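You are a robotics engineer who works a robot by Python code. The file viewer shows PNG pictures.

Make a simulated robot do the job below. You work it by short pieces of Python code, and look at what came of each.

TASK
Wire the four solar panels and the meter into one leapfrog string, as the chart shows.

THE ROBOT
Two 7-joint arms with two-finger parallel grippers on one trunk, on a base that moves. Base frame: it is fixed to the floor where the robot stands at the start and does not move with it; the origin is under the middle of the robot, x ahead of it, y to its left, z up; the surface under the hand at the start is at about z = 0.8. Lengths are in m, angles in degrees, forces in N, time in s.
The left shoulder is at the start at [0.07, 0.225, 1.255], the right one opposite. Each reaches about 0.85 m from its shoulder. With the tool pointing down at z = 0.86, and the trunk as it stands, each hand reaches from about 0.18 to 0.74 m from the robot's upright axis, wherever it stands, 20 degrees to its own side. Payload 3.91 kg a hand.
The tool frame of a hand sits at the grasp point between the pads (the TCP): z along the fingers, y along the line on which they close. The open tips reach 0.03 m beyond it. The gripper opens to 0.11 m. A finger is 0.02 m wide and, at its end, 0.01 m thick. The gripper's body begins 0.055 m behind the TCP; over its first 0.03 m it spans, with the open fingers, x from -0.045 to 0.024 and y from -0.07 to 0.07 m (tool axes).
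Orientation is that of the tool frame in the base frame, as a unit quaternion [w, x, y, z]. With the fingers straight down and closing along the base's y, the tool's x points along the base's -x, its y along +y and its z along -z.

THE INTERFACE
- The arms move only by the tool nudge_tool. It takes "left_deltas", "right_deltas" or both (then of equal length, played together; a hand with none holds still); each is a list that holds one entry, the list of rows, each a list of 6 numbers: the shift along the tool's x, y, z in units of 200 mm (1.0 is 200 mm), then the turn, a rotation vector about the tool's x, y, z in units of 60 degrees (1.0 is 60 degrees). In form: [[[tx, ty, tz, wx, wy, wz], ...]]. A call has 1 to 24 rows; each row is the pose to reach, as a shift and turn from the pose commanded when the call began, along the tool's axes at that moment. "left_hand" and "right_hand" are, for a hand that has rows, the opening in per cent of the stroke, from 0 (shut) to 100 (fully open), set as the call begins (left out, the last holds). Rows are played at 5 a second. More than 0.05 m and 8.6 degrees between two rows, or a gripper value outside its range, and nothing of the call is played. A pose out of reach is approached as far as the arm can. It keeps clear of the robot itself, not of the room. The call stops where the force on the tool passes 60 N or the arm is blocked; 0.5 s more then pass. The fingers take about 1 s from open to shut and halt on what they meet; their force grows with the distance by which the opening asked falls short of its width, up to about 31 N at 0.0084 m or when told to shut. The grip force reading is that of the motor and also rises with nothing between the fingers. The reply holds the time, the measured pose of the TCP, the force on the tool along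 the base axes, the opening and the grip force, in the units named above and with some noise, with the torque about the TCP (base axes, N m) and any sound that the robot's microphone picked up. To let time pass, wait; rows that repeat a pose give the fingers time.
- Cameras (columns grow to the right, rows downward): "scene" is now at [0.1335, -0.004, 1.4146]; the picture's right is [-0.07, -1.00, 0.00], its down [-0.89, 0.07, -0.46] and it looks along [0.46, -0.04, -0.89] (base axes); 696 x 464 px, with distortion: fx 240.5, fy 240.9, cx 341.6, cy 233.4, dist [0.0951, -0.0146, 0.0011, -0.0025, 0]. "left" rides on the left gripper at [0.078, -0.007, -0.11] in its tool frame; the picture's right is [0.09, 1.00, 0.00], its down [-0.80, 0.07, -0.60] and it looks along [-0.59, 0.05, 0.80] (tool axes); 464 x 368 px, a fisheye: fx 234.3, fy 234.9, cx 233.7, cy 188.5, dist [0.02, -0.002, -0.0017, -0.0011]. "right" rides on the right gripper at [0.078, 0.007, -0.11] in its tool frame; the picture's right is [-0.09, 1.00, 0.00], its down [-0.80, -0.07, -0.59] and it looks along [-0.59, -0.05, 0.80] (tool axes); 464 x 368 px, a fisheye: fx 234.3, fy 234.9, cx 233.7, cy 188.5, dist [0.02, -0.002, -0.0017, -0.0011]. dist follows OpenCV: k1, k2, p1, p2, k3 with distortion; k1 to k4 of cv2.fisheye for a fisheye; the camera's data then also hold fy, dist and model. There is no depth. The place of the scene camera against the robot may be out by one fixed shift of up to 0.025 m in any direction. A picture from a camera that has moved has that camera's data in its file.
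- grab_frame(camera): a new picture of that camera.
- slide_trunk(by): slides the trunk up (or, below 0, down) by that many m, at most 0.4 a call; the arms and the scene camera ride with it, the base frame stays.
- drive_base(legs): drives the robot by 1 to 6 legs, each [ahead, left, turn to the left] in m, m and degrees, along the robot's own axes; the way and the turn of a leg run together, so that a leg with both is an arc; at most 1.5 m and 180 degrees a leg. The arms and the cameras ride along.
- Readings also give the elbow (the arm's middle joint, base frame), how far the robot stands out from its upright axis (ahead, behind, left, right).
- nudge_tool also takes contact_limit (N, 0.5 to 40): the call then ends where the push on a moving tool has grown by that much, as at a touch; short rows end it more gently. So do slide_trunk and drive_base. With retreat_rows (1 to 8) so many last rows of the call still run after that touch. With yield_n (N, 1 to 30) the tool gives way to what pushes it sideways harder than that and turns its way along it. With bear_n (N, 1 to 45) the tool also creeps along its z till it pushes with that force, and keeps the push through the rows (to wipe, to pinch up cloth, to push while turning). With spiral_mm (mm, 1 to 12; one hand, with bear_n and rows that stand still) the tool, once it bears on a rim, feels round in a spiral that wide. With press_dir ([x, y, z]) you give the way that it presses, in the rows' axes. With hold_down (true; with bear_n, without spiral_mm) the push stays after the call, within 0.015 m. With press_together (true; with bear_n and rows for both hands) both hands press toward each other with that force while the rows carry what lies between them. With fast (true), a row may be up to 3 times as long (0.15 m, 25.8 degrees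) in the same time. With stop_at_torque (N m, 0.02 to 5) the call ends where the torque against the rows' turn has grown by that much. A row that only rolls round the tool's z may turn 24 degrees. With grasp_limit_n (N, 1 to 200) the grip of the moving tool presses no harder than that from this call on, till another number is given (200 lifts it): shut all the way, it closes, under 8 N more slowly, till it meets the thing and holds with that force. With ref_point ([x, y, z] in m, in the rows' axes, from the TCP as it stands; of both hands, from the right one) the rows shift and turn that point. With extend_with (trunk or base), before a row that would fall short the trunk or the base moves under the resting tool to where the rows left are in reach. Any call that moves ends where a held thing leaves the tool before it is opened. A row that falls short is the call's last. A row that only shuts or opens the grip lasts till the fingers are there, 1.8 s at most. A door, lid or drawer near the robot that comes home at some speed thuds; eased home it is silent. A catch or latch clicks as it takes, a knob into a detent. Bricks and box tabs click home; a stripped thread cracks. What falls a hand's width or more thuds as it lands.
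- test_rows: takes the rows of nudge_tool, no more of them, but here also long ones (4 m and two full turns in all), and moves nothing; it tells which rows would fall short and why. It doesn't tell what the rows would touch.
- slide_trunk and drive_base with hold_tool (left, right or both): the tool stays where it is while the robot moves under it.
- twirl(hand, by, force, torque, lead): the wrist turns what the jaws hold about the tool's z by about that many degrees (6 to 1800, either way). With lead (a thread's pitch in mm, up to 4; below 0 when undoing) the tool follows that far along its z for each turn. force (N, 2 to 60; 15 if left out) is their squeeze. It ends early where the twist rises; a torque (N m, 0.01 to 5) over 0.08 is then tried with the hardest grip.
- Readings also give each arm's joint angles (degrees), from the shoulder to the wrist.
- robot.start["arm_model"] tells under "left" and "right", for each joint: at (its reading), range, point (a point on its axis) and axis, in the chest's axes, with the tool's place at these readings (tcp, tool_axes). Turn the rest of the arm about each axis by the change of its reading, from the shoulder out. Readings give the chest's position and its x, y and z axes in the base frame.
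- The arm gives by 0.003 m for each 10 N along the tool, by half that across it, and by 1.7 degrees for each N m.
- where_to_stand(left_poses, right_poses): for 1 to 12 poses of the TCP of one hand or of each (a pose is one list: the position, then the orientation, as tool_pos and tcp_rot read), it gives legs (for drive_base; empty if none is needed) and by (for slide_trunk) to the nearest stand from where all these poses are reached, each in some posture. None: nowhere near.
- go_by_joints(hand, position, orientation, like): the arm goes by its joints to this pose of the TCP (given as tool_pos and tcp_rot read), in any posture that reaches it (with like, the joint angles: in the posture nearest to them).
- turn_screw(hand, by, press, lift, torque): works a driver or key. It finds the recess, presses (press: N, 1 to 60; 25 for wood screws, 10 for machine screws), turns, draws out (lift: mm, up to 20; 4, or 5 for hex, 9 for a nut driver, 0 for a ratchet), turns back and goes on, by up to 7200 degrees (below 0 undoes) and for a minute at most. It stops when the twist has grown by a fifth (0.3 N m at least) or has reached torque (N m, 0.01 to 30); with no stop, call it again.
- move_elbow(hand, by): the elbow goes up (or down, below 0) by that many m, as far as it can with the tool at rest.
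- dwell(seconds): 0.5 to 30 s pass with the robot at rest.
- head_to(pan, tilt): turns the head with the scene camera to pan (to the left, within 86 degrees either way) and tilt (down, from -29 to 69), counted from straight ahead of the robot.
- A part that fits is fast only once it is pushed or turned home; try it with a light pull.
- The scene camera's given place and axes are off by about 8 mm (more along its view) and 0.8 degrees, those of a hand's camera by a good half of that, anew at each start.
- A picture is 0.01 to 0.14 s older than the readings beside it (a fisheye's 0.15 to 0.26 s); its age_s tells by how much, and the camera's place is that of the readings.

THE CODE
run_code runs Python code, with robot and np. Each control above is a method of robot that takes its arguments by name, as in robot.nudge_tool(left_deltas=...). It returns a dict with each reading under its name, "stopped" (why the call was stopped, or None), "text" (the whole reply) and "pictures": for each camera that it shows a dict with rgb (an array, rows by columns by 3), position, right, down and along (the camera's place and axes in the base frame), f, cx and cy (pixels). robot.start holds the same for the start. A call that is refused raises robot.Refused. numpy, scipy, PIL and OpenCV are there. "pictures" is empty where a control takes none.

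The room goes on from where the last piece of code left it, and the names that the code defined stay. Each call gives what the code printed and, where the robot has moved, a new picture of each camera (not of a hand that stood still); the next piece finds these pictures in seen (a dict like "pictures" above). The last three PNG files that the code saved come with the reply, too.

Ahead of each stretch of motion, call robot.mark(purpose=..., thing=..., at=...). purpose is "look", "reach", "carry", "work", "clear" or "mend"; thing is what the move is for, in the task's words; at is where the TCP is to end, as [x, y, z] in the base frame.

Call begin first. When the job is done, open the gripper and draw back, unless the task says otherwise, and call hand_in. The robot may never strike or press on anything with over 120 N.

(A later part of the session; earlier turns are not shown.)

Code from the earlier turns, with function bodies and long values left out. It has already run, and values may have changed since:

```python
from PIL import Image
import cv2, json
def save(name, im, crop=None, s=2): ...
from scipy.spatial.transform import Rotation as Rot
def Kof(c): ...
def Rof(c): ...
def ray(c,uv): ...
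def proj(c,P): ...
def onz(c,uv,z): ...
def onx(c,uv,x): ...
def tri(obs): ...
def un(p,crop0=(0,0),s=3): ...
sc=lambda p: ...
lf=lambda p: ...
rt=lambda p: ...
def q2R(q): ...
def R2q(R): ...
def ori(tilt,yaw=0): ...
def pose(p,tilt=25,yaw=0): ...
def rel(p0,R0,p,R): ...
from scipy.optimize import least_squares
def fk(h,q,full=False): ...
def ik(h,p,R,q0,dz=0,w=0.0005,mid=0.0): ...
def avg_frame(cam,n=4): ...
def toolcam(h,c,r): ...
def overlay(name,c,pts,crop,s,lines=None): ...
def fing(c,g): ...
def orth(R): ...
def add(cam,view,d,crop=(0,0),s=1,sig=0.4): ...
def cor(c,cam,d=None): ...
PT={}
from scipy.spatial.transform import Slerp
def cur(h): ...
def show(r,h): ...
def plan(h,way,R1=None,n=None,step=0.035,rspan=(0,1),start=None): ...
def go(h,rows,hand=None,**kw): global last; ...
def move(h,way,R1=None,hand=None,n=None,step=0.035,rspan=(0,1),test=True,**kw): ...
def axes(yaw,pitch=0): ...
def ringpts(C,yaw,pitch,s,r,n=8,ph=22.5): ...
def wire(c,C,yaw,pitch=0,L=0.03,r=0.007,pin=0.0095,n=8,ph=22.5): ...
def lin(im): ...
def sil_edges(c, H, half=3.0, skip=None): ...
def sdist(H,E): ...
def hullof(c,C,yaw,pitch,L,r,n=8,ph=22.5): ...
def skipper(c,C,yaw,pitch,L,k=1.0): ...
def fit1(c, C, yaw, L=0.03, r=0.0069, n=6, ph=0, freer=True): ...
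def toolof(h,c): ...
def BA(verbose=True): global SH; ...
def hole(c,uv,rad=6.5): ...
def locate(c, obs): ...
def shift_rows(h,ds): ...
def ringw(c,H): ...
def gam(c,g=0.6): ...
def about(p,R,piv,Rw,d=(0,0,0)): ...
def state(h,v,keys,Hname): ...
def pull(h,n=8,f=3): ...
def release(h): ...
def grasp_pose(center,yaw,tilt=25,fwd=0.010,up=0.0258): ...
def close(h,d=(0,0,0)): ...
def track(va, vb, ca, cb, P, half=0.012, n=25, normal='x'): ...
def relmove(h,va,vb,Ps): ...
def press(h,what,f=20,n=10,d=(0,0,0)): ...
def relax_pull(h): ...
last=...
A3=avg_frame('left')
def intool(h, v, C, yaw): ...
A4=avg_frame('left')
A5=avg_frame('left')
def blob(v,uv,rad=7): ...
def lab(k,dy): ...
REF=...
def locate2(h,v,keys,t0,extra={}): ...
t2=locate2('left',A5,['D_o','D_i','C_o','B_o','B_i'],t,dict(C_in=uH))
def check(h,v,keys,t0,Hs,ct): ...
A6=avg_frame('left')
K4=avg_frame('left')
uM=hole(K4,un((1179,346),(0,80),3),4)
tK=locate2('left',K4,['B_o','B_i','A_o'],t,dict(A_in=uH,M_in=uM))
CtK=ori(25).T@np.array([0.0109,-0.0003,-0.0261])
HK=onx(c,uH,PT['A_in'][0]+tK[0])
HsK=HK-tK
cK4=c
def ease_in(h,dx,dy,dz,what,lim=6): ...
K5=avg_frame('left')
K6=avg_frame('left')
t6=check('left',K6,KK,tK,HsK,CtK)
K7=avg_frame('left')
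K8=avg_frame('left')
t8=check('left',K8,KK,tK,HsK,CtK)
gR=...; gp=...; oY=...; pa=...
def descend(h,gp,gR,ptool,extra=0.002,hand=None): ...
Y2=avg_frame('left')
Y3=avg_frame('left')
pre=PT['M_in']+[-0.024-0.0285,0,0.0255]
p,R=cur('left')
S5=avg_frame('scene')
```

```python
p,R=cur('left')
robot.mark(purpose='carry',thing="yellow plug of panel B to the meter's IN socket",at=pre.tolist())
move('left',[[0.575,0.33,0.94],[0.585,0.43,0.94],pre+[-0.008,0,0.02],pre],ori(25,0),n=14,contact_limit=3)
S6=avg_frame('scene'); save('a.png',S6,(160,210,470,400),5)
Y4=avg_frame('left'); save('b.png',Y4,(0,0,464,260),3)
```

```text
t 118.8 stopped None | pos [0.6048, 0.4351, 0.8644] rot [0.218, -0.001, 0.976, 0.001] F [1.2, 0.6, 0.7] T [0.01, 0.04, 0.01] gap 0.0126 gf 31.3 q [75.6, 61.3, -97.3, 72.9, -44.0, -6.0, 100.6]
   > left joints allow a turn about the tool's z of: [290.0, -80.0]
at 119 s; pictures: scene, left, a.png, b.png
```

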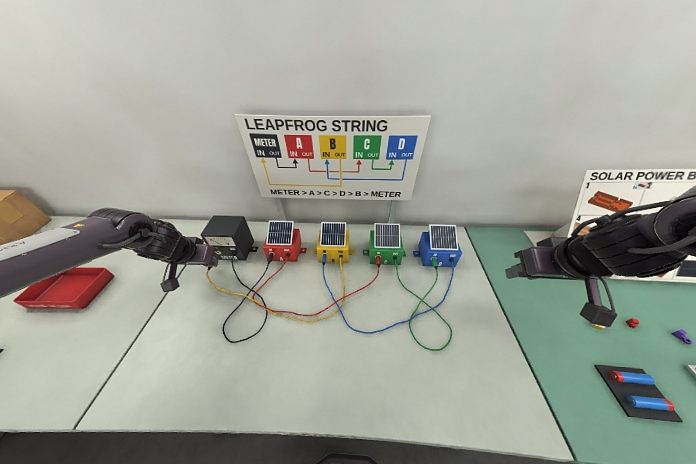

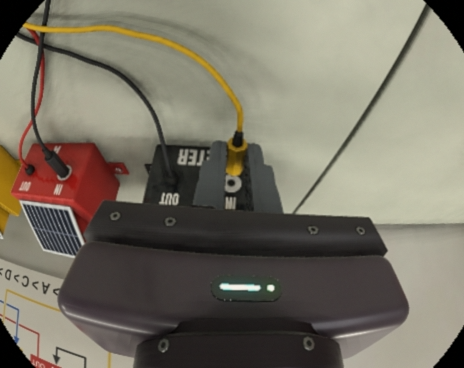

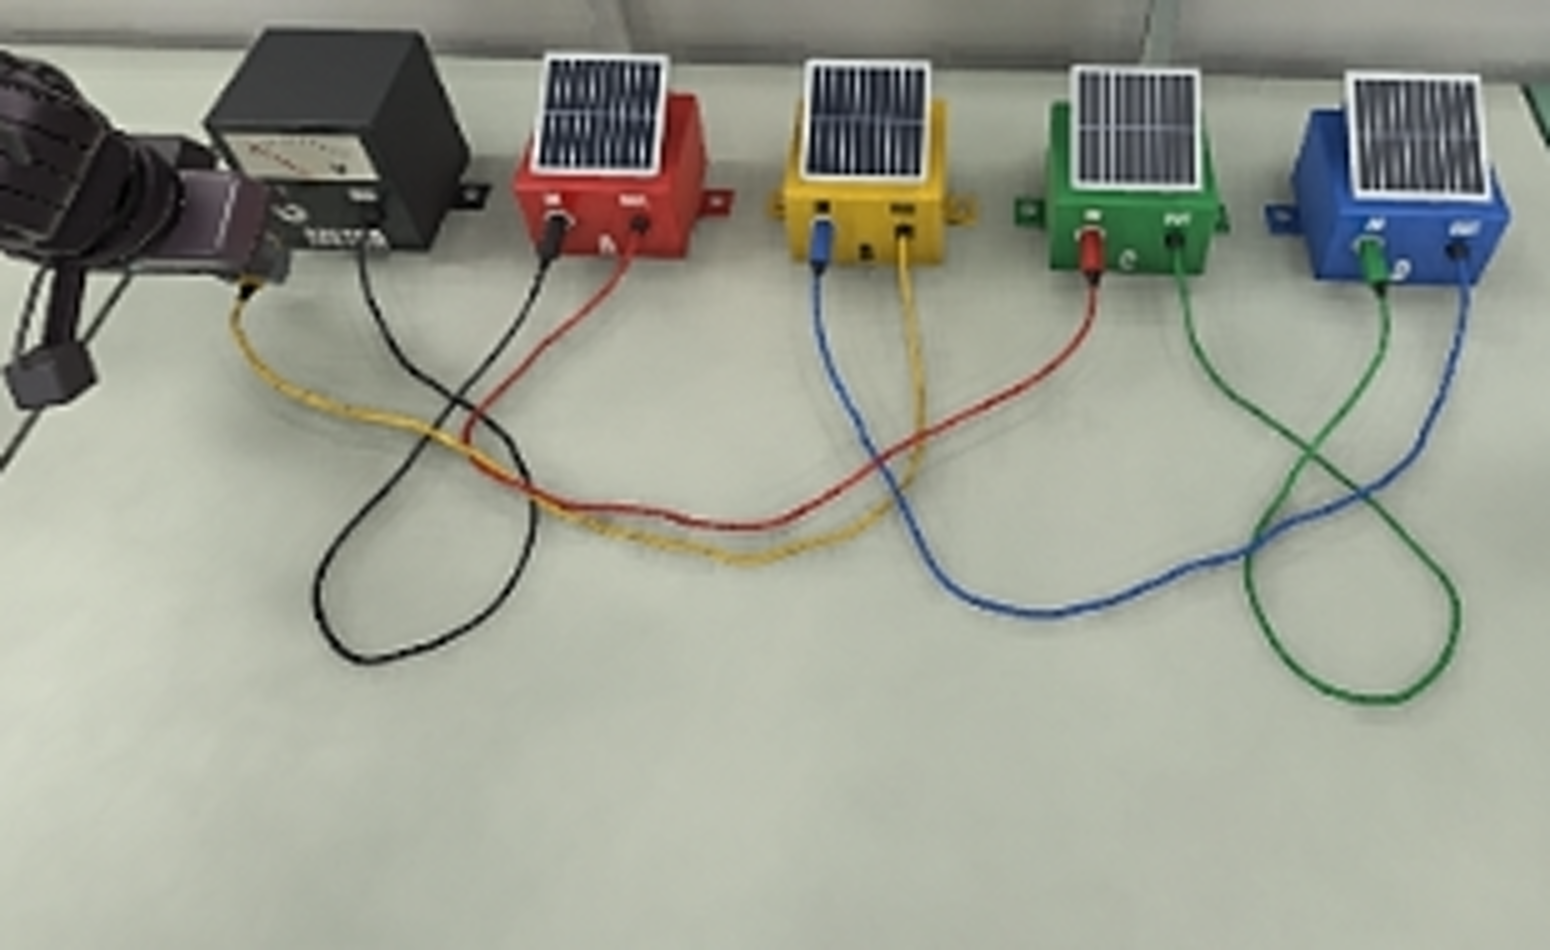

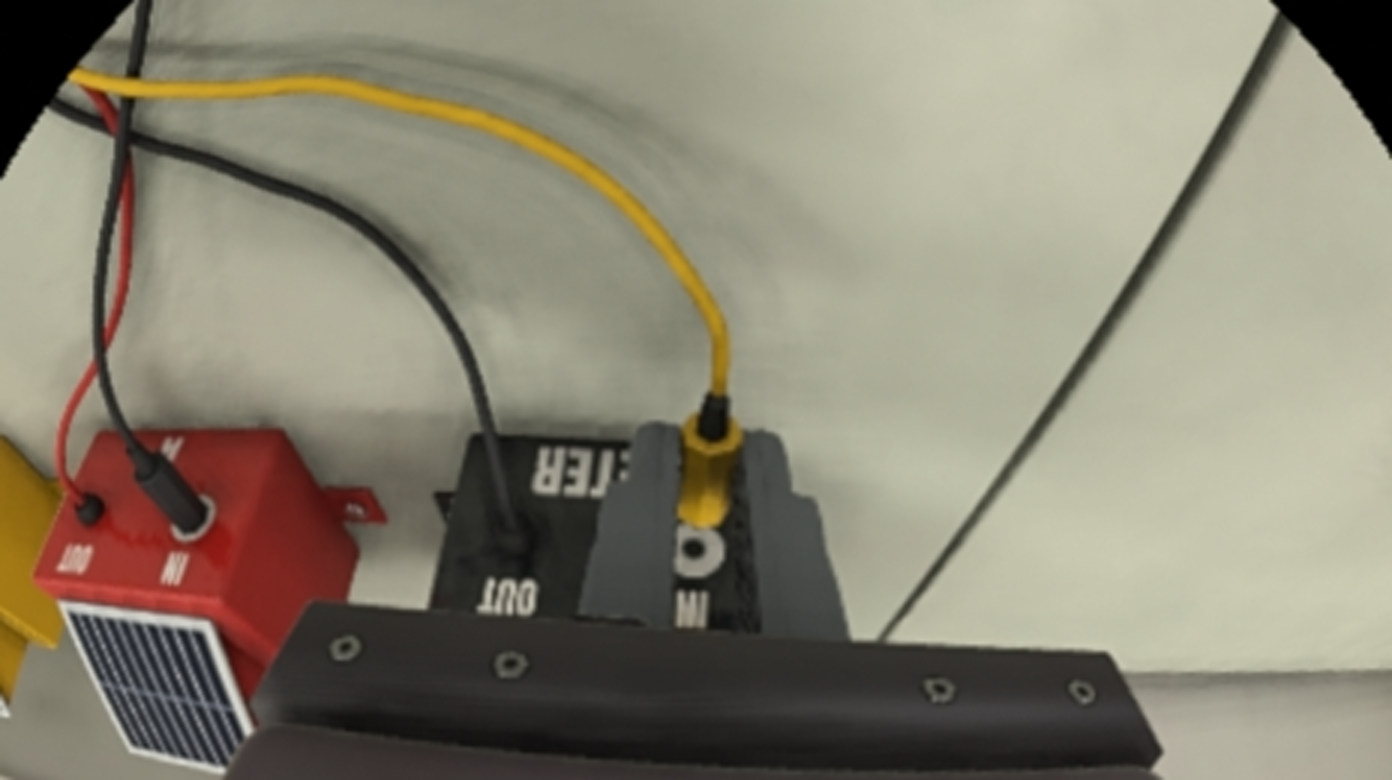

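```python
c=cor(Y4,'left'); pa,Ra=toolof('left',Y4)
uH=hole(Y4,un((694,549),(0,0),3),4.5); print(uH)
t,e=locate(c,dict(M_in=uH,A_in=un((192,517)),A_out=un((88,510)))); print(t,e.round(1))
tY=locate2('left',Y4,['A_i','A_o','A_o2','M_o','M_i'],t,dict(M_in=uH))
CtY=ori(25).T@np.array([0.0135,-0.0003,-0.0254])
HY=onx(c,uH,PT['M_in'][0]+tY[0]); dY=HY-(pa+Ra@CtY); print(HY,'delta',dY); HsY=HY-tY
print('tilt',np.degrees(np.arcsin(Ra[0,2])), 'yaw',np.degrees(np.arctan2(-Ra[0,1],Ra[1,1])))
for k,b,dy in(('M_o3','M_in',-0.0515),('A_o3','A_in',-0.0515),('A_i3','A_in',0)): REF[k]=(Y4,c,tY,lab(b,dy))
REF['M_t3']=(Y4,c,tY,PT['M_in']+[0,-0.04,-0.028])
A=overlay(None,gam(c,0.8),[],(212,122,262,198),14,ringw(c,HY)+wire(c,pa+Ra@CtY,0,0,0.03,0.0068,n=8,ph=0)[:2])
pk,Rk=toolof('left',K4); B=overlay(None,gam(cK4,0.8),[],(212,122,262,198),14,ringw(cK4,HK)+wire(cK4,pk+Rk@CtK,0,0,0.03,0.0068,n=8,ph=0)[:2])
Image.fromarray(np.hstack([A,B])).save('a.png')
```

```text
[230.7427 182.458 ]
[ 0.0041  0.0021 -0.0029] [ 0.   0.3  0.2 -0.1 -0.4 -0.2]
   rms {'A_i': 0.21, 'A_o': 0.34, 'A_o2': 0.4, 'M_o': 0.26, 'M_i': 0.35, 'M_in': 0.0} res [ 0.2 -0.3 -0.1 -0.4 -0.1 -0.4  0.2  0.2 -0.2  0.2 -0.   0.3] t [ 0.0048  0.002  -0.0033]
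[0.6648 0.437  0.8352] delta [ 0.045   0.0002 -0.0041]
tilt 24.97383960710404 yaw 0.22496838772177888
at 119 s; pictures: a.png
```

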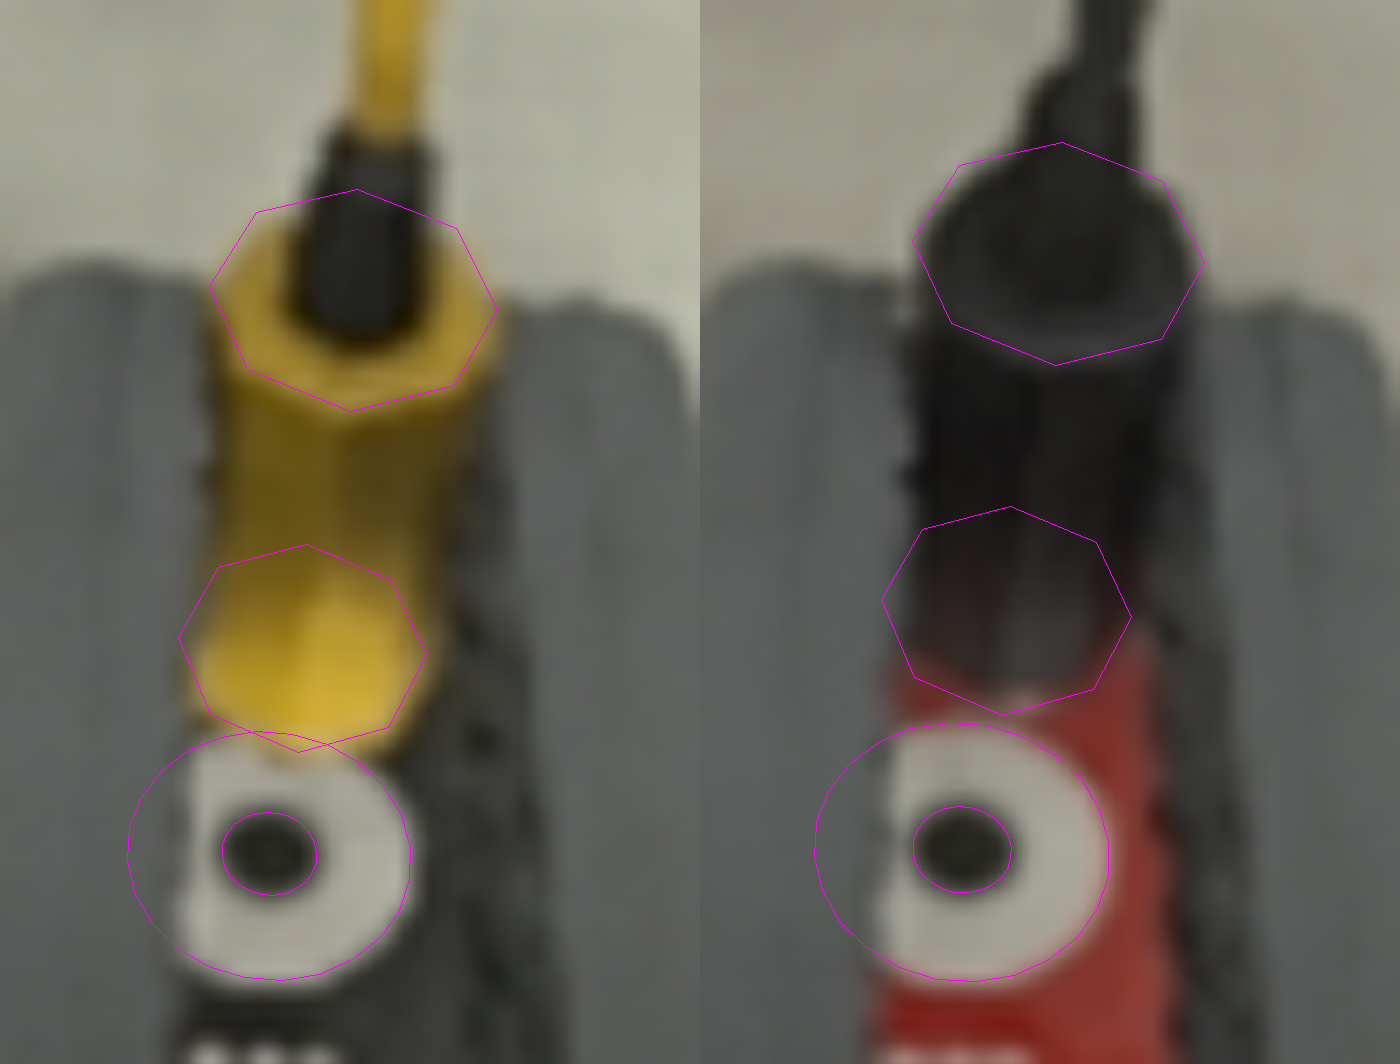

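```python
p,R=cur('left'); robot.mark(purpose='work',thing="push the yellow plug into the meter's IN socket",at=(p+[0.030,0.0002,-0.004]).tolist())
D=np.array([0.0145,0.0001,-0.0040])
go('left',shift_rows('left',[D*0.35,D*0.75,D,D]))
Y5=avg_frame('left'); YK=['A_i3','A_o3','M_o3','M_t3','M_i']
t5=check('left',Y5,YK,tY,HsY,CtY)
c=cor(Y5,'left'); pa,Ra=toolof('left',Y5)
A=overlay(None,gam(c,0.8),[],(212,122,262,198),14,ringw(c,HsY+t5)+wire(c,pa+Ra@CtY,0,0,0.03,0.0068,n=8,ph=0)[1:2])
Image.fromarray(np.hstack([A,overlay(None,gam(c,0.8),[],(212,122,262,198),14)])).save('a.png')
```

```text
t 119.7 stopped None | pos [0.62, 0.4339, 0.8597] rot [0.217, -0.002, 0.976, 0.001] F [-1.0, -0.5, -0.4] T [-0.01, 0.0, -0.01] gap 0.0126 gf 31.7 q [75.2, 58.0, -97.1, 68.1, -44.0, -4.7, 99.7]
   > left joints allow a turn about the tool's z of: [290.0, -80.0]
   rms {'A_i3': 0.08, 'A_o3': 0.09, 'M_o3': 0.24, 'M_t3': 0.15, 'M_i': 0.45} res [-0.1  0.2  0.1  0.3 -0.  -0.1  0.  -0.4 -0.  -0. ] t [0.0058 0.0012 0.0002]
hole - plug [0.0312 0.0006 0.0022]
at 120 s; pictures: scene, left, a.png
```

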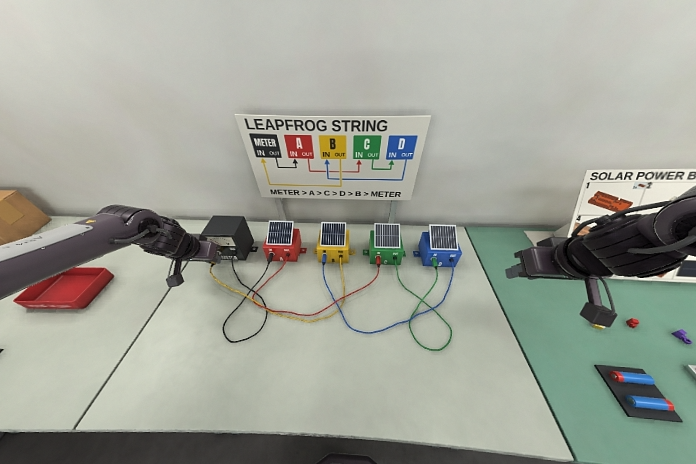

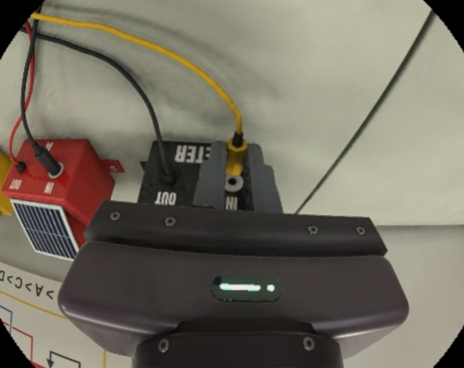

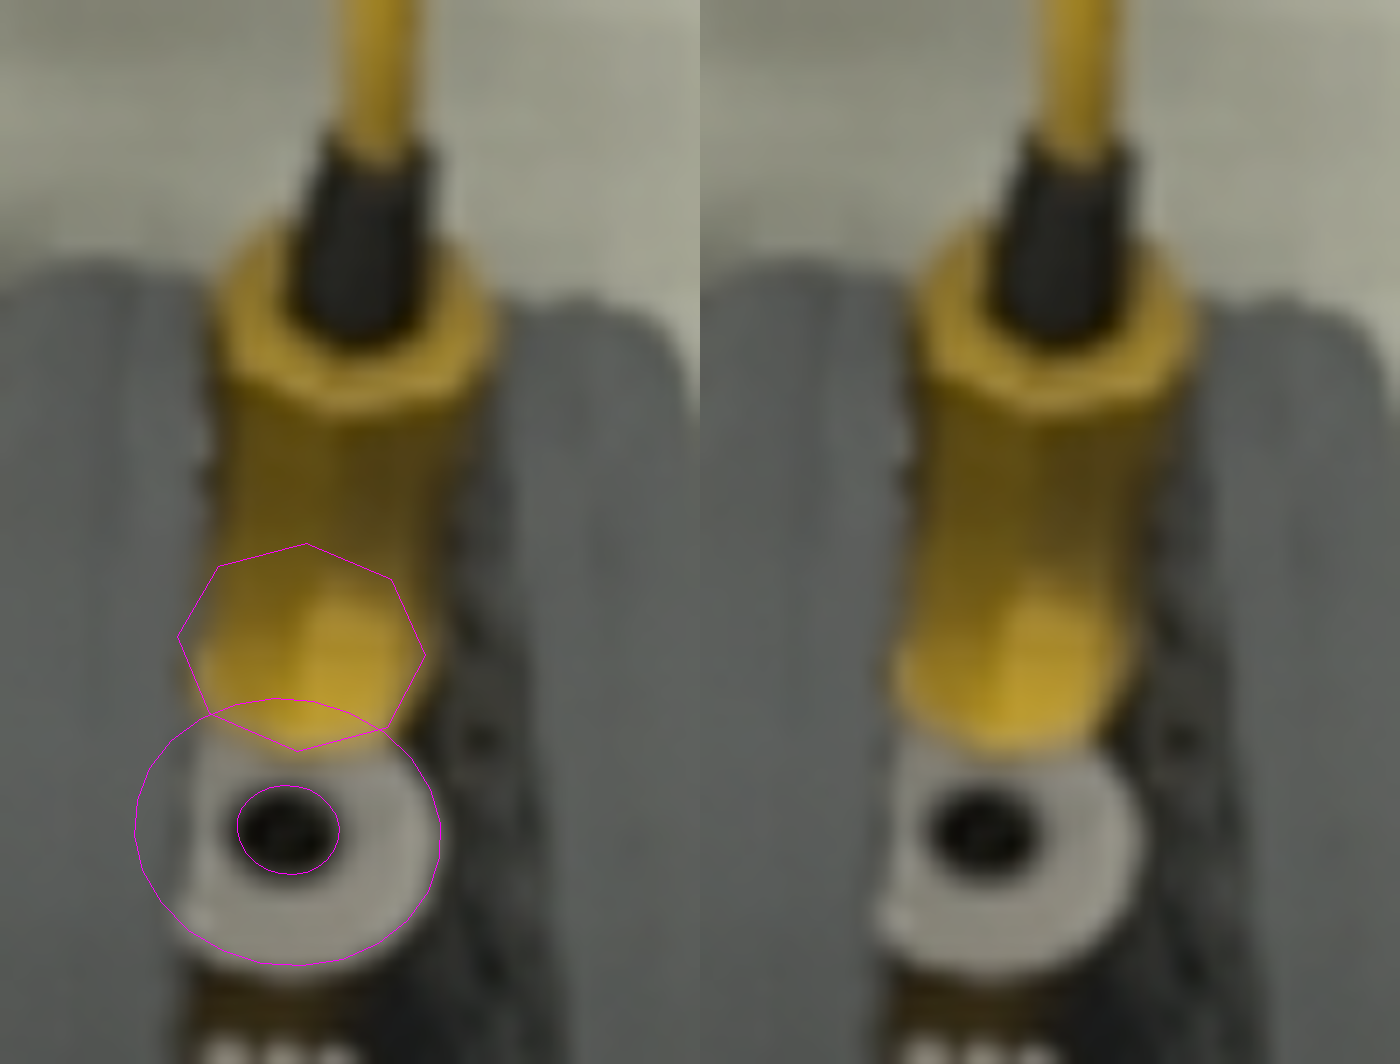

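```python
Y5=avg_frame('left'); c=cor(Y5,'left'); pa,Ra=toolof('left',Y5)
uH=hole(Y5,(231.9,181.2),4.8); print(uH)
ta=locate2('left',Y5,['A_i','A_o','A_o2','M_o','M_i'],t5,dict(M_in=uH)); tb=locate2('left',Y5,YK,t5,dict(M_in=uH))
for tx in(ta,tb):
    Hy=onx(c,uH,PT['M_in'][0]+tx[0]); print(Hy,Hy-(pa+Ra@CtY))
# same estimator on the black plug's pictures, as a check of its bias
for v,t0 in((K4,tK),(K6,t6),(K8,t8)):
    tx=locate2('left',v,['A_o','M_o','M_i'],t0); pk,Rk=toolof('left',v); print('black',HsK+tx-(pk+Rk@CtK))
# IN label to IN label across the boxes, in pixels
print(cur('left')[0],pa)
```

```text
[231.8139 181.0636]
   rms {'A_i': 0.19, 'A_o': 0.34, 'A_o2': 0.4, 'M_o': 0.31, 'M_i': 0.45, 'M_in': 0.0} res [ 0.  -0.1 -0.  -0.1 -0.  -0.1  0.1  0.2 -0.2  0.   0.1  0. ] t [0.0058 0.0011 0.0002]
   rms {'A_i3': 0.08, 'A_o3': 0.09, 'M_o3': 0.24, 'M_t3': 0.15, 'M_i': 0.45, 'M_in': 0.0} res [-0.1  0.2  0.2  0.3 -0.1 -0.1 -0.  -0.4 -0.1 -0.   0.2 -0. ] t [0.0059 0.0012 0.0001]
[0.6658 0.436  0.8391] [0.0312 0.0004 0.0025]
[0.6658 0.436  0.839 ] [0.0313 0.0004 0.0025]
   rms {'A_o': 0.25, 'M_o': 0.0, 'M_i': 0.0} res [-0.  0.  0. -0. -0. -0.] t [ 0.0031  0.0023 -0.0003]
black [ 0.0406 -0.0005  0.0005]
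   rms {'A_o': 0.22, 'M_o': 0.18, 'M_i': 0.12} res [ 0.  -0.1  0.   0.1 -0.   0.1] t [0.0032 0.001  0.0015]
black [ 0.0214  0.0001 -0.0004]
   rms {'A_o': 0.21, 'M_o': 0.17, 'M_i': 0.13} res [-0.   0.  -0.   0.   0.  -0.1] t [0.0026 0.001  0.0008]
black [ 0.0148  0.0002 -0.0002]
[0.62   0.4339 0.8597] [0.621  0.4357 0.8619]
at 120 s; pictures: none, as the robot has not moved
```

```python
uA5=hole(A5,(230.1,181.7),4.5); uK4=hole(K4,(230.2,182.2),4.5)
print('at C, both / -y side / +y side / own box')
for keys in(['D_o','D_i','C_o','B_o','B_i'],['D_o','D_i','C_o'],['B_o','B_i'],['C_o']): locate2('left',A5,keys,t2,dict(C_in=uA5))
print('at A, -y side / +y side / own box')
locate2('left',K4,['B_o','B_i','A_o'],tK,dict(A_in=uK4)); locate2('left',K4,[],tK,dict(A_in=uK4,M_in=uM)); locate2('left',K4,['A_o'],tK,dict(A_in=uK4))
print('at M, own box, using the OUT label of C and of A as seen by this camera')
cA5=cor(A5,'left')
for va,ca,tx,nm in((A5,cA5,t2,'C_in'),(K4,cK4,tK,'A_in')):
    Hs_=onx(ca,{'C_in':uA5,'A_in':uK4}[nm],PT[nm][0]+tx[0]); Pl=Hs_+[0,-0.0515,0.0175]
    ga=dict(va); ga['rgb']=np.repeat(np.asarray(va['rgb']).min(2)[...,None],3,2); gb=dict(Y5); gb['rgb']=np.repeat(np.asarray(Y5['rgb']).min(2)[...,None],3,2)
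    cb=dict(c); cb['position']=c['position']-(Hy-Hs_)
    u,q=track(ga,gb,ca,cb,Pl,half=0.008)
    s=least_squares(lambda t:np.r_[proj(c,Hy+t)[0]-uH,proj(c,Hy+t+(Pl-Hs_))[0]-u],np.zeros(3),x_scale=1e-3); print(nm,round(q,2),s.x,s.fun.round(2))
```

```text
at C, both / -y side / +y side / own box
   rms {'D_o': 0.42, 'D_i': 0.31, 'C_o': 0.2, 'B_o': 0.32, 'B_i': 0.51, 'C_in': 0.0} res [ 0.2  0.1  0.1  0.  -0.2 -0.1  0.2 -0.1  0.1  0.1 -0.2 -0. ] t [0.001  0.0007 0.0007]
   rms {'D_o': 0.42, 'D_i': 0.31, 'C_o': 0.2, 'C_in': 0.0} res [ 0.   0.1 -0.  -0.  -0.1 -0.1  0.1 -0. ] t [0.0007 0.0009 0.0009]
   rms {'B_o': 0.32, 'B_i': 0.51, 'C_in': 0.0} res [ 0.1 -0.1 -0.1  0.1 -0.   0. ] t [0.0014 0.0009 0.0005]
   rms {'C_o': 0.2, 'C_in': 0.0} res [-0. -0.  0.  0.] t [0.001  0.0009 0.0008]
at A, -y side / +y side / own box
   rms {'B_o': 0.43, 'B_i': 0.46, 'A_o': 0.25, 'A_in': 0.0} res [ 0.2  0.2 -0.1  0.1 -0.2 -0.   0.2 -0.1] t [ 0.0033  0.0021 -0.0004]
   rms {'A_in': 0.0, 'M_in': 0.0} res [-0.   0.1  0.  -0.1] t [0.0025 0.0019 0.0002]
   rms {'A_o': 0.25, 'A_in': 0.0} res [-0. -0.  0.  0.] t [ 0.0045  0.002  -0.001 ]
at M, own box, using the OUT label of C and of A as seen by this camera
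C_in 0.22 [-0.0008 -0.      0.0005] [ 0.01  0.03 -0.01 -0.03]
A_in 0.22 [-0.0008 -0.      0.0005] [ 0.    0.02 -0.   -0.02]
at 120 s; pictures: none, as the robot has not moved
```

```python
D=np.array([0.004,0.0004,0.0029])
go('left',shift_rows('left',[D*0.5,D,D,D]))
Y6=avg_frame('left'); HsY=Hy-tb+np.array([-0.0005,0,0.0003])
t6y=check('left',Y6,YK,tb,HsY,CtY)
Image.fromarray(np.hstack([overlay(None,gam(v),[],(218,122,252,196),14) for v in(Y6,A6,K5)])).save('b.png')
```

```text
t 120.6 stopped None | pos [0.623, 0.436, 0.8642] rot [0.217, -0.001, 0.976, 0.001] F [-1.2, -1.2, -0.1] T [-0.01, 0.05, -0.02] gap 0.0126 gf 31.1 q [75.7, 57.5, -96.9, 67.3, -44.7, -4.3, 99.5]
   > left_mean force: [-0.89, -1.26, -0.33]
   > right_mean force: [0.45, 0.31, 0.18]
   > left joints allow a turn about the tool's z of: [290.0, -340.0]
   rms {'A_i3': 0.13, 'A_o3': 0.08, 'M_o3': 0.24, 'M_t3': 0.14, 'M_i': 0.55} res [-0.1  0.2  0.1  0.4  0.  -0.   0.1 -0.6 -0.1 -0. ] t [0.0025 0.0006 0.0005]
hole - plug [0.0244 0.0002 0.0002]
at 121 s; pictures: scene, left, b.png
```

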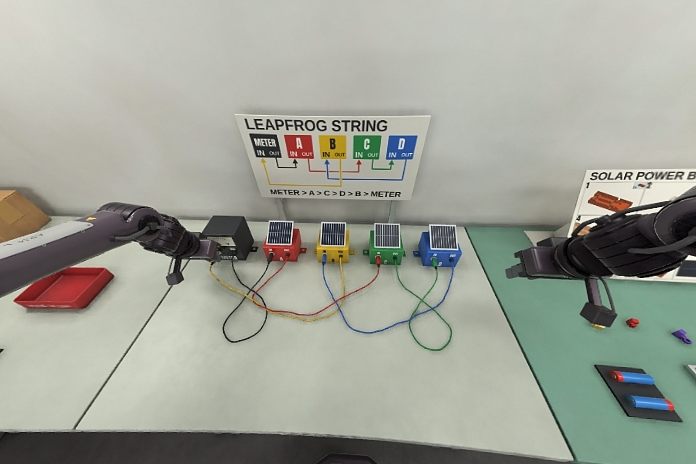

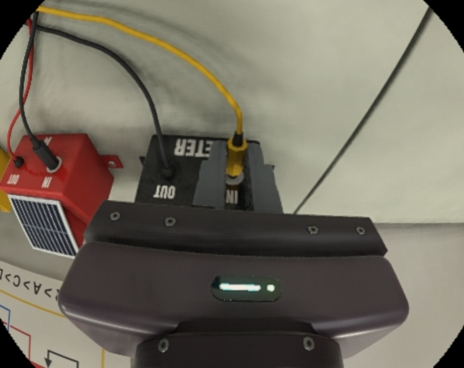

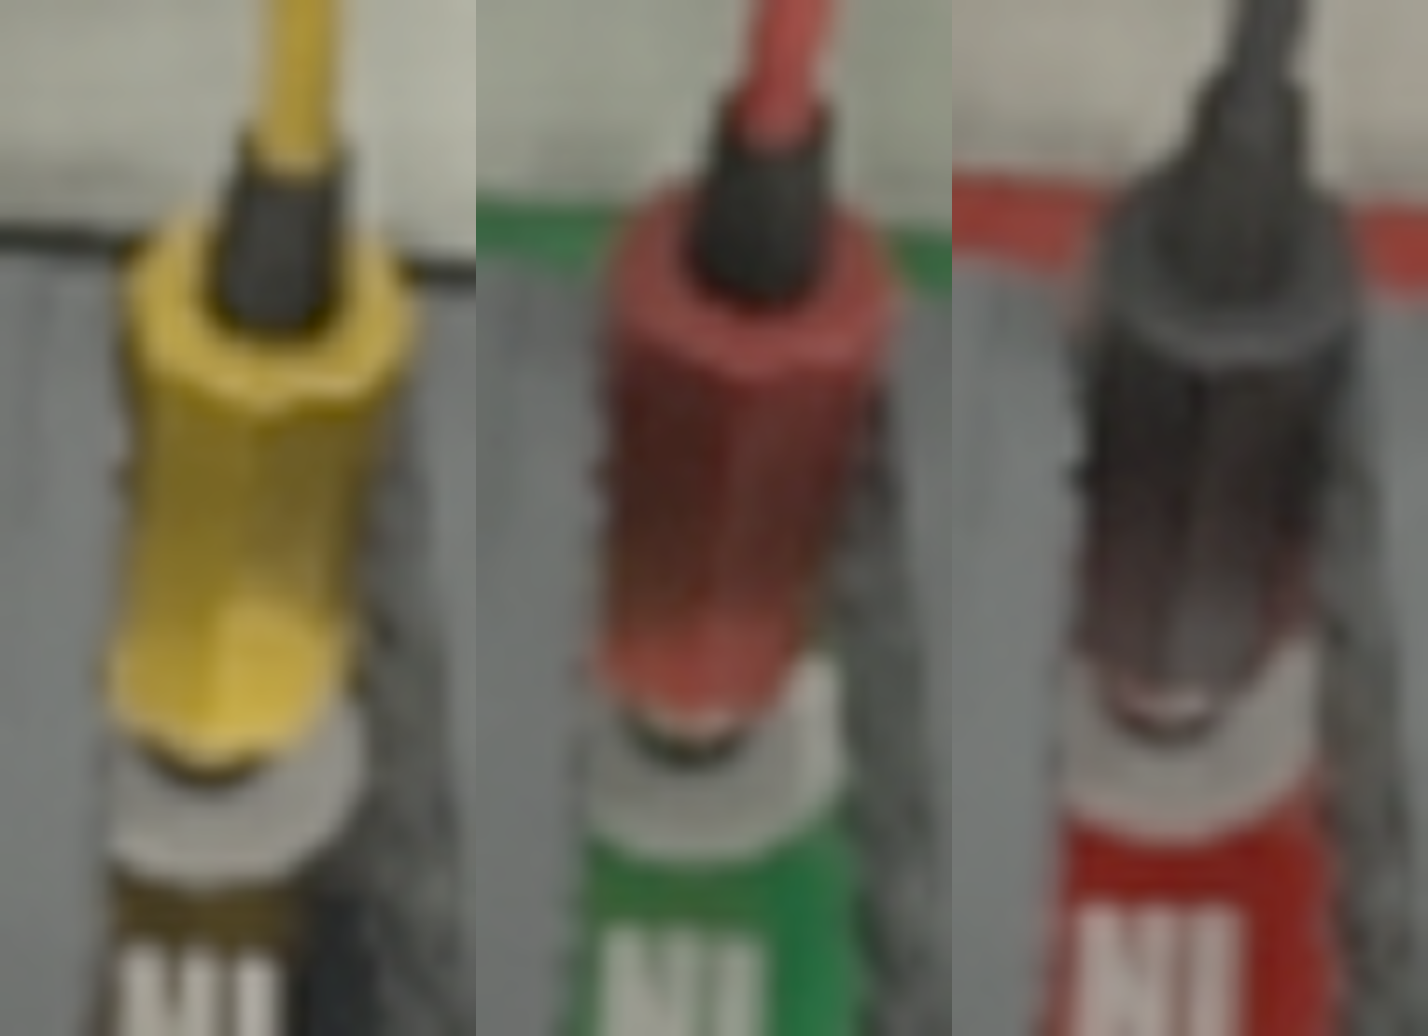

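```python
go('left',shift_rows('left',[[0,-0.0002,0.0005]]+[[x*0.001,-0.0002,0.0006] for x in range(1,7)]),contact_limit=6)
Y7=avg_frame('left'); t7y=check('left',Y7,YK,t6y,HsY,CtY)
Image.fromarray(np.hstack([overlay(None,gam(v),[],(218,122,252,196),14) for v in(Y6,Y7,K6)])).save('b.png')
```

```text
t 122.2 stopped None | pos [0.6253, 0.4356, 0.8645] rot [0.214, -0.001, 0.977, 0.002] F [-6.0, -1.5, -1.4] T [-0.02, 0.2, -0.04] gap 0.0126 gf 30.8 q [75.8, 56.4, -96.9, 65.6, -45.2, -3.8, 99.1]
   > left joints allow a turn about the tool's z of: [290.0, -340.0]
   rms {'A_i3': 0.11, 'A_o3': 0.08, 'M_o3': 0.22, 'M_t3': 0.15, 'M_i': 0.59} res [-0.1  0.1  0.2  0.3 -0.1 -0.   0.1 -0.4 -0.  -0. ] t [0.003  0.0016 0.0004]
hole - plug [ 0.0215  0.0002 -0.    ]
at 122 s; pictures: scene, left, b.png
```

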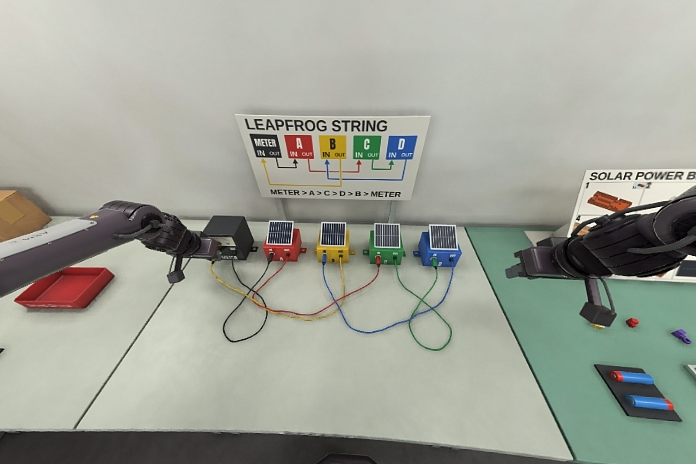

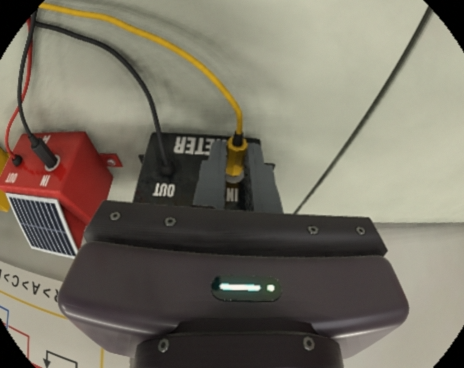

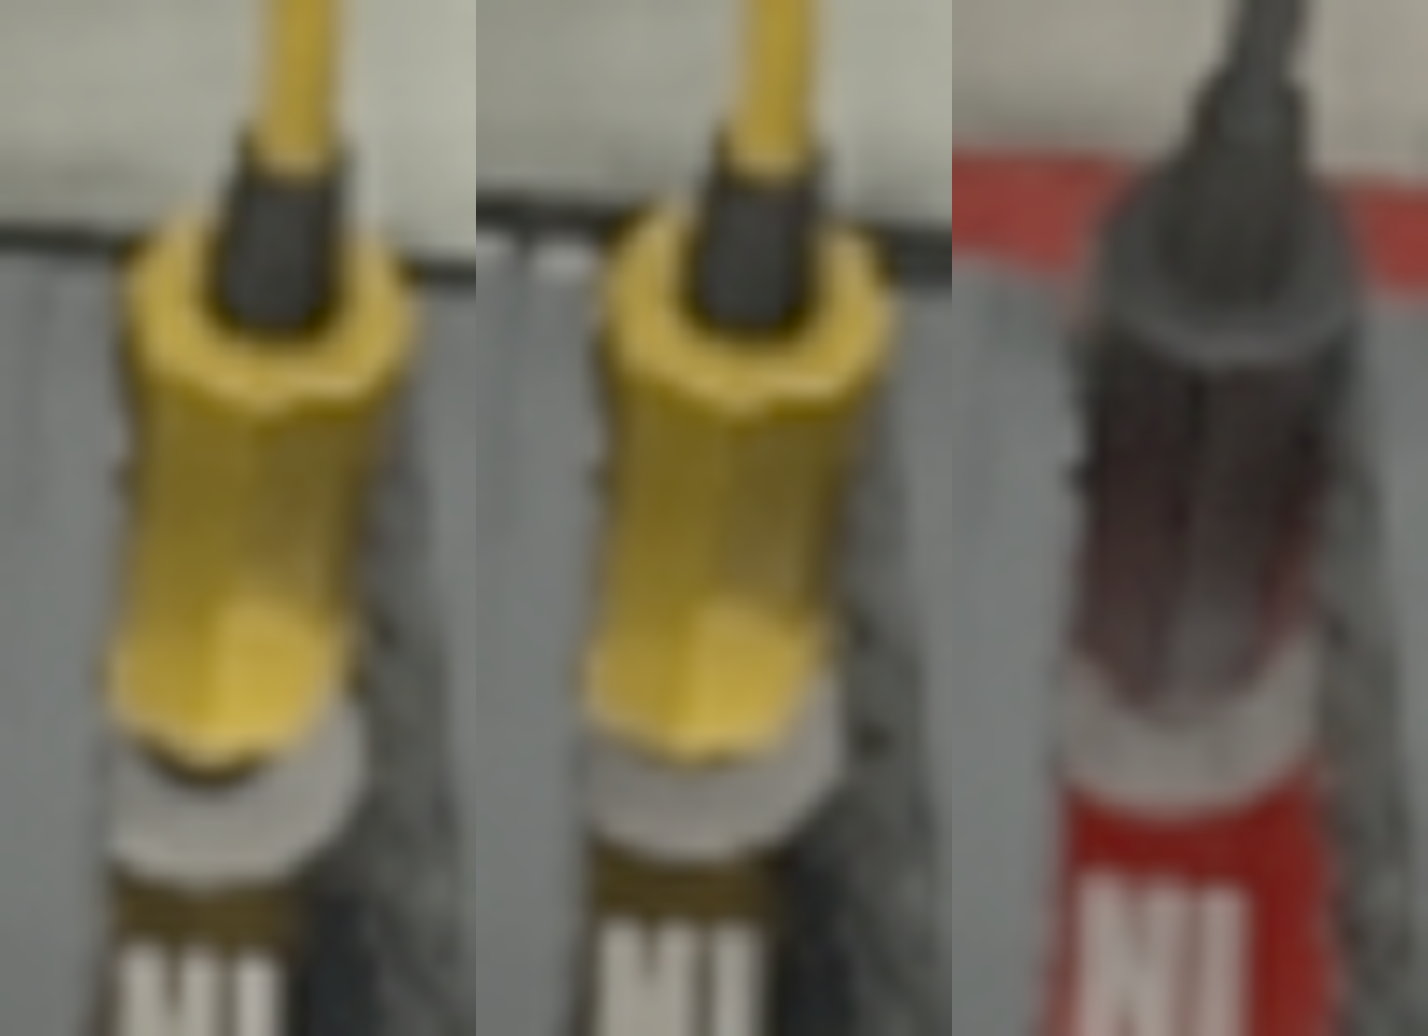

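```python
press('left',"press the yellow plug home in the meter's IN socket",d=(0,-0.0002,0))
Y8=avg_frame('left'); t8y=check('left',Y8,YK,t7y,HsY,CtY)
Image.fromarray(np.hstack([overlay(None,gam(v),[],(218,122,252,196),14) for v in(Y7,Y8,K7)])).save('b.png')
```

```text
t 124.4 stopped None | pos [0.6326, 0.4344, 0.8643] rot [0.205, 0.0, 0.979, 0.002] F [-20.6, -2.1, 3.0] T [-0.03, 0.46, 0.01] gap 0.0126 gf 30.5 q [76.1, 53.5, -96.8, 61.1, -47.0, -2.3, 98.2]
   > left_mean force: [-16.21, -1.49, 1.83]
   > right_mean force: [-0.02, 0.03, 0.11]
   > left joints allow a turn about the tool's z of: [290.0, -340.0]
   > heard: snap
   rms {'A_i3': 0.11, 'A_o3': 0.08, 'M_o3': 0.22, 'M_t3': 0.15, 'M_i': 0.65} res [-0.1  0.3  0.1  0.6  0.   0.1  0.1 -0.5 -0.1 -0.4] t [ 0.0021  0.0021 -0.0002]
hole - plug [ 0.0152  0.0003 -0.0004]
at 124 s; pictures: scene, left, b.png
```

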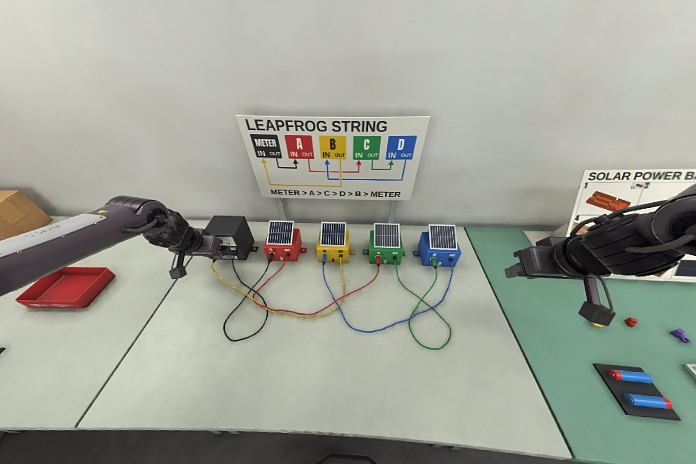

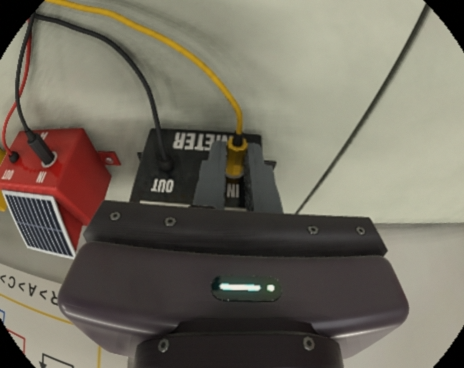

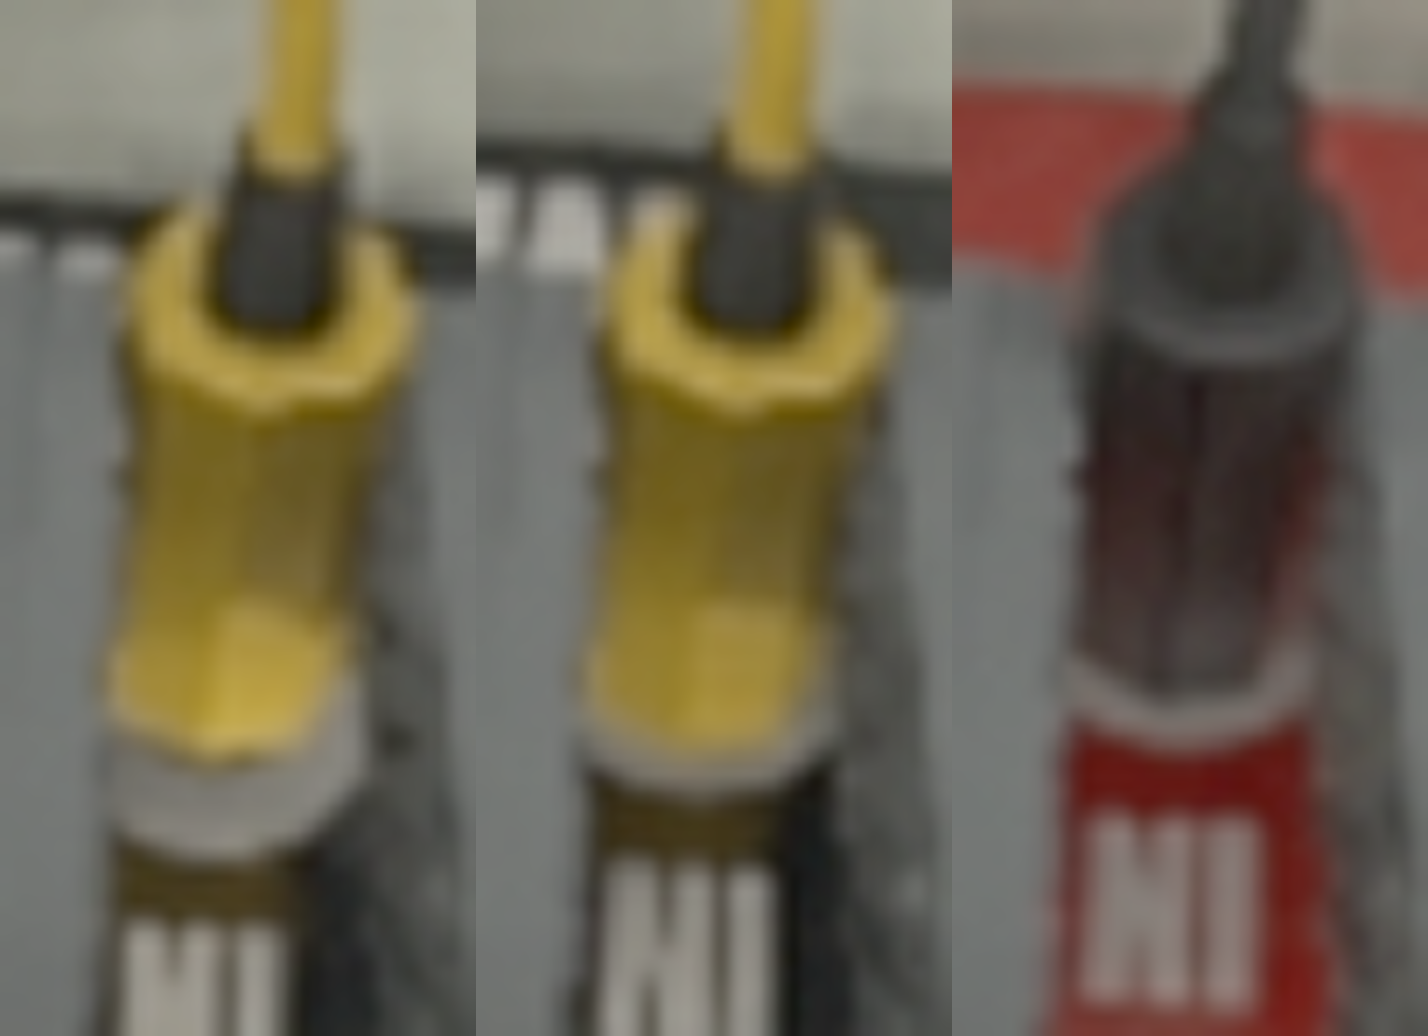

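```python
relax_pull('left')
Y9=avg_frame('left'); t9y=check('left',Y9,YK,t8y,HsY,CtY); pa,Ra=toolof('left',Y9); gapY=(HsY+t9y-(pa+Ra@CtY))[0]
if last['left_mean force'][0]>1.5 and gapY<0.016:
    parkL=np.array([0.46,0.44,0.99])
    robot.mark(purpose='clear',thing='yellow plug, seated in the meter',at=parkL.tolist())
    release('left')
    if last['left_finger_gap']>0.025:
        p,R=cur('left'); move('left',[p+[-0.035,0,0.075],parkL],hand=100,n=9)
        SF=avg_frame('scene',6); save('a.png',SF,(190,205,470,365),5)
        LF=avg_frame('left'); RF=avg_frame('right')
        Image.fromarray(np.vstack([cv2.resize(LF['rgb'][90:220,0:290][::-1,::-1],None,fx=5,fy=5,interpolation=cv2.INTER_CUBIC),cv2.resize(RF['rgb'][90:200,174:464][::-1,::-1],None,fx=5,fy=5,interpolation=cv2.INTER_CUBIC)])).save('b.png')
```

```text
t 125.2 stopped None | pos [0.6322, 0.4344, 0.864] rot [0.211, -0.001, 0.978, 0.002] F [-9.5, 0.1, 1.0] T [0.02, 0.3, 0.03] gap 0.0126 gf 31.1 q [75.8, 54.7, -96.5, 63.1, -46.0, -3.3, 98.6]
   > left joints allow a turn about the tool's z of: [290.0, -340.0]
t 126.6 stopped None | pos [0.6328, 0.4354, 0.8629] rot [0.219, -0.003, 0.976, 0.002] F [5.7, 1.7, -3.1] T [0.04, 0.04, 0.04] gap 0.0126 gf 31.0 q [75.3, 56.3, -96.0, 65.5, -44.8, -4.4, 98.9]
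   > left_mean force: [4.18, 1.41, -2.2]
   > right_mean force: [-0.24, 0.04, -0.07]
   > left joints allow a turn about the tool's z of: [290.0, -340.0]
   rms {'A_i3': 0.11, 'A_o3': 0.07, 'M_o3': 0.23, 'M_t3': 0.13, 'M_i': 0.64} res [-0.1  0.2  0.1  0.3  0.   0.   0.2 -0.4 -0.1 -0.1] t [0.0024 0.0019 0.0003]
hole - plug [0.0157 0.0005 0.0001]
t 127.5 stopped None | pos [0.6312, 0.4351, 0.8633] rot [0.218, 0.001, 0.976, 0.002] F [-0.4, 0.5, 0.6] T [0.0, 0.0, -0.01] gap 0.0307 gf 0.1 q [75.2, 56.1, -96.0, 65.0, -44.8, -4.0, 98.4]
   > left_mean force: [-0.12, 0.31, -0.13]
   > right_mean force: [0.06, 0.12, -0.13]
   > left joints allow a turn about the tool's z of: [290.0, -340.0]
t 129.8 stopped None | pos [0.4608, 0.4393, 0.9907] rot [0.22, 0.002, 0.976, 0.002] F [-0.8, -0.3, -0.5] T [-0.03, -0.02, -0.02] gap 0.1099 gf 0.1 q [82.0, 93.2, -86.2, 112.5, -61.6, -9.4, 106.8]
   > left joints allow a turn about the tool's z of: [280.0, -60.0]
at 130 s; pictures: scene, left, a.png, b.png
```

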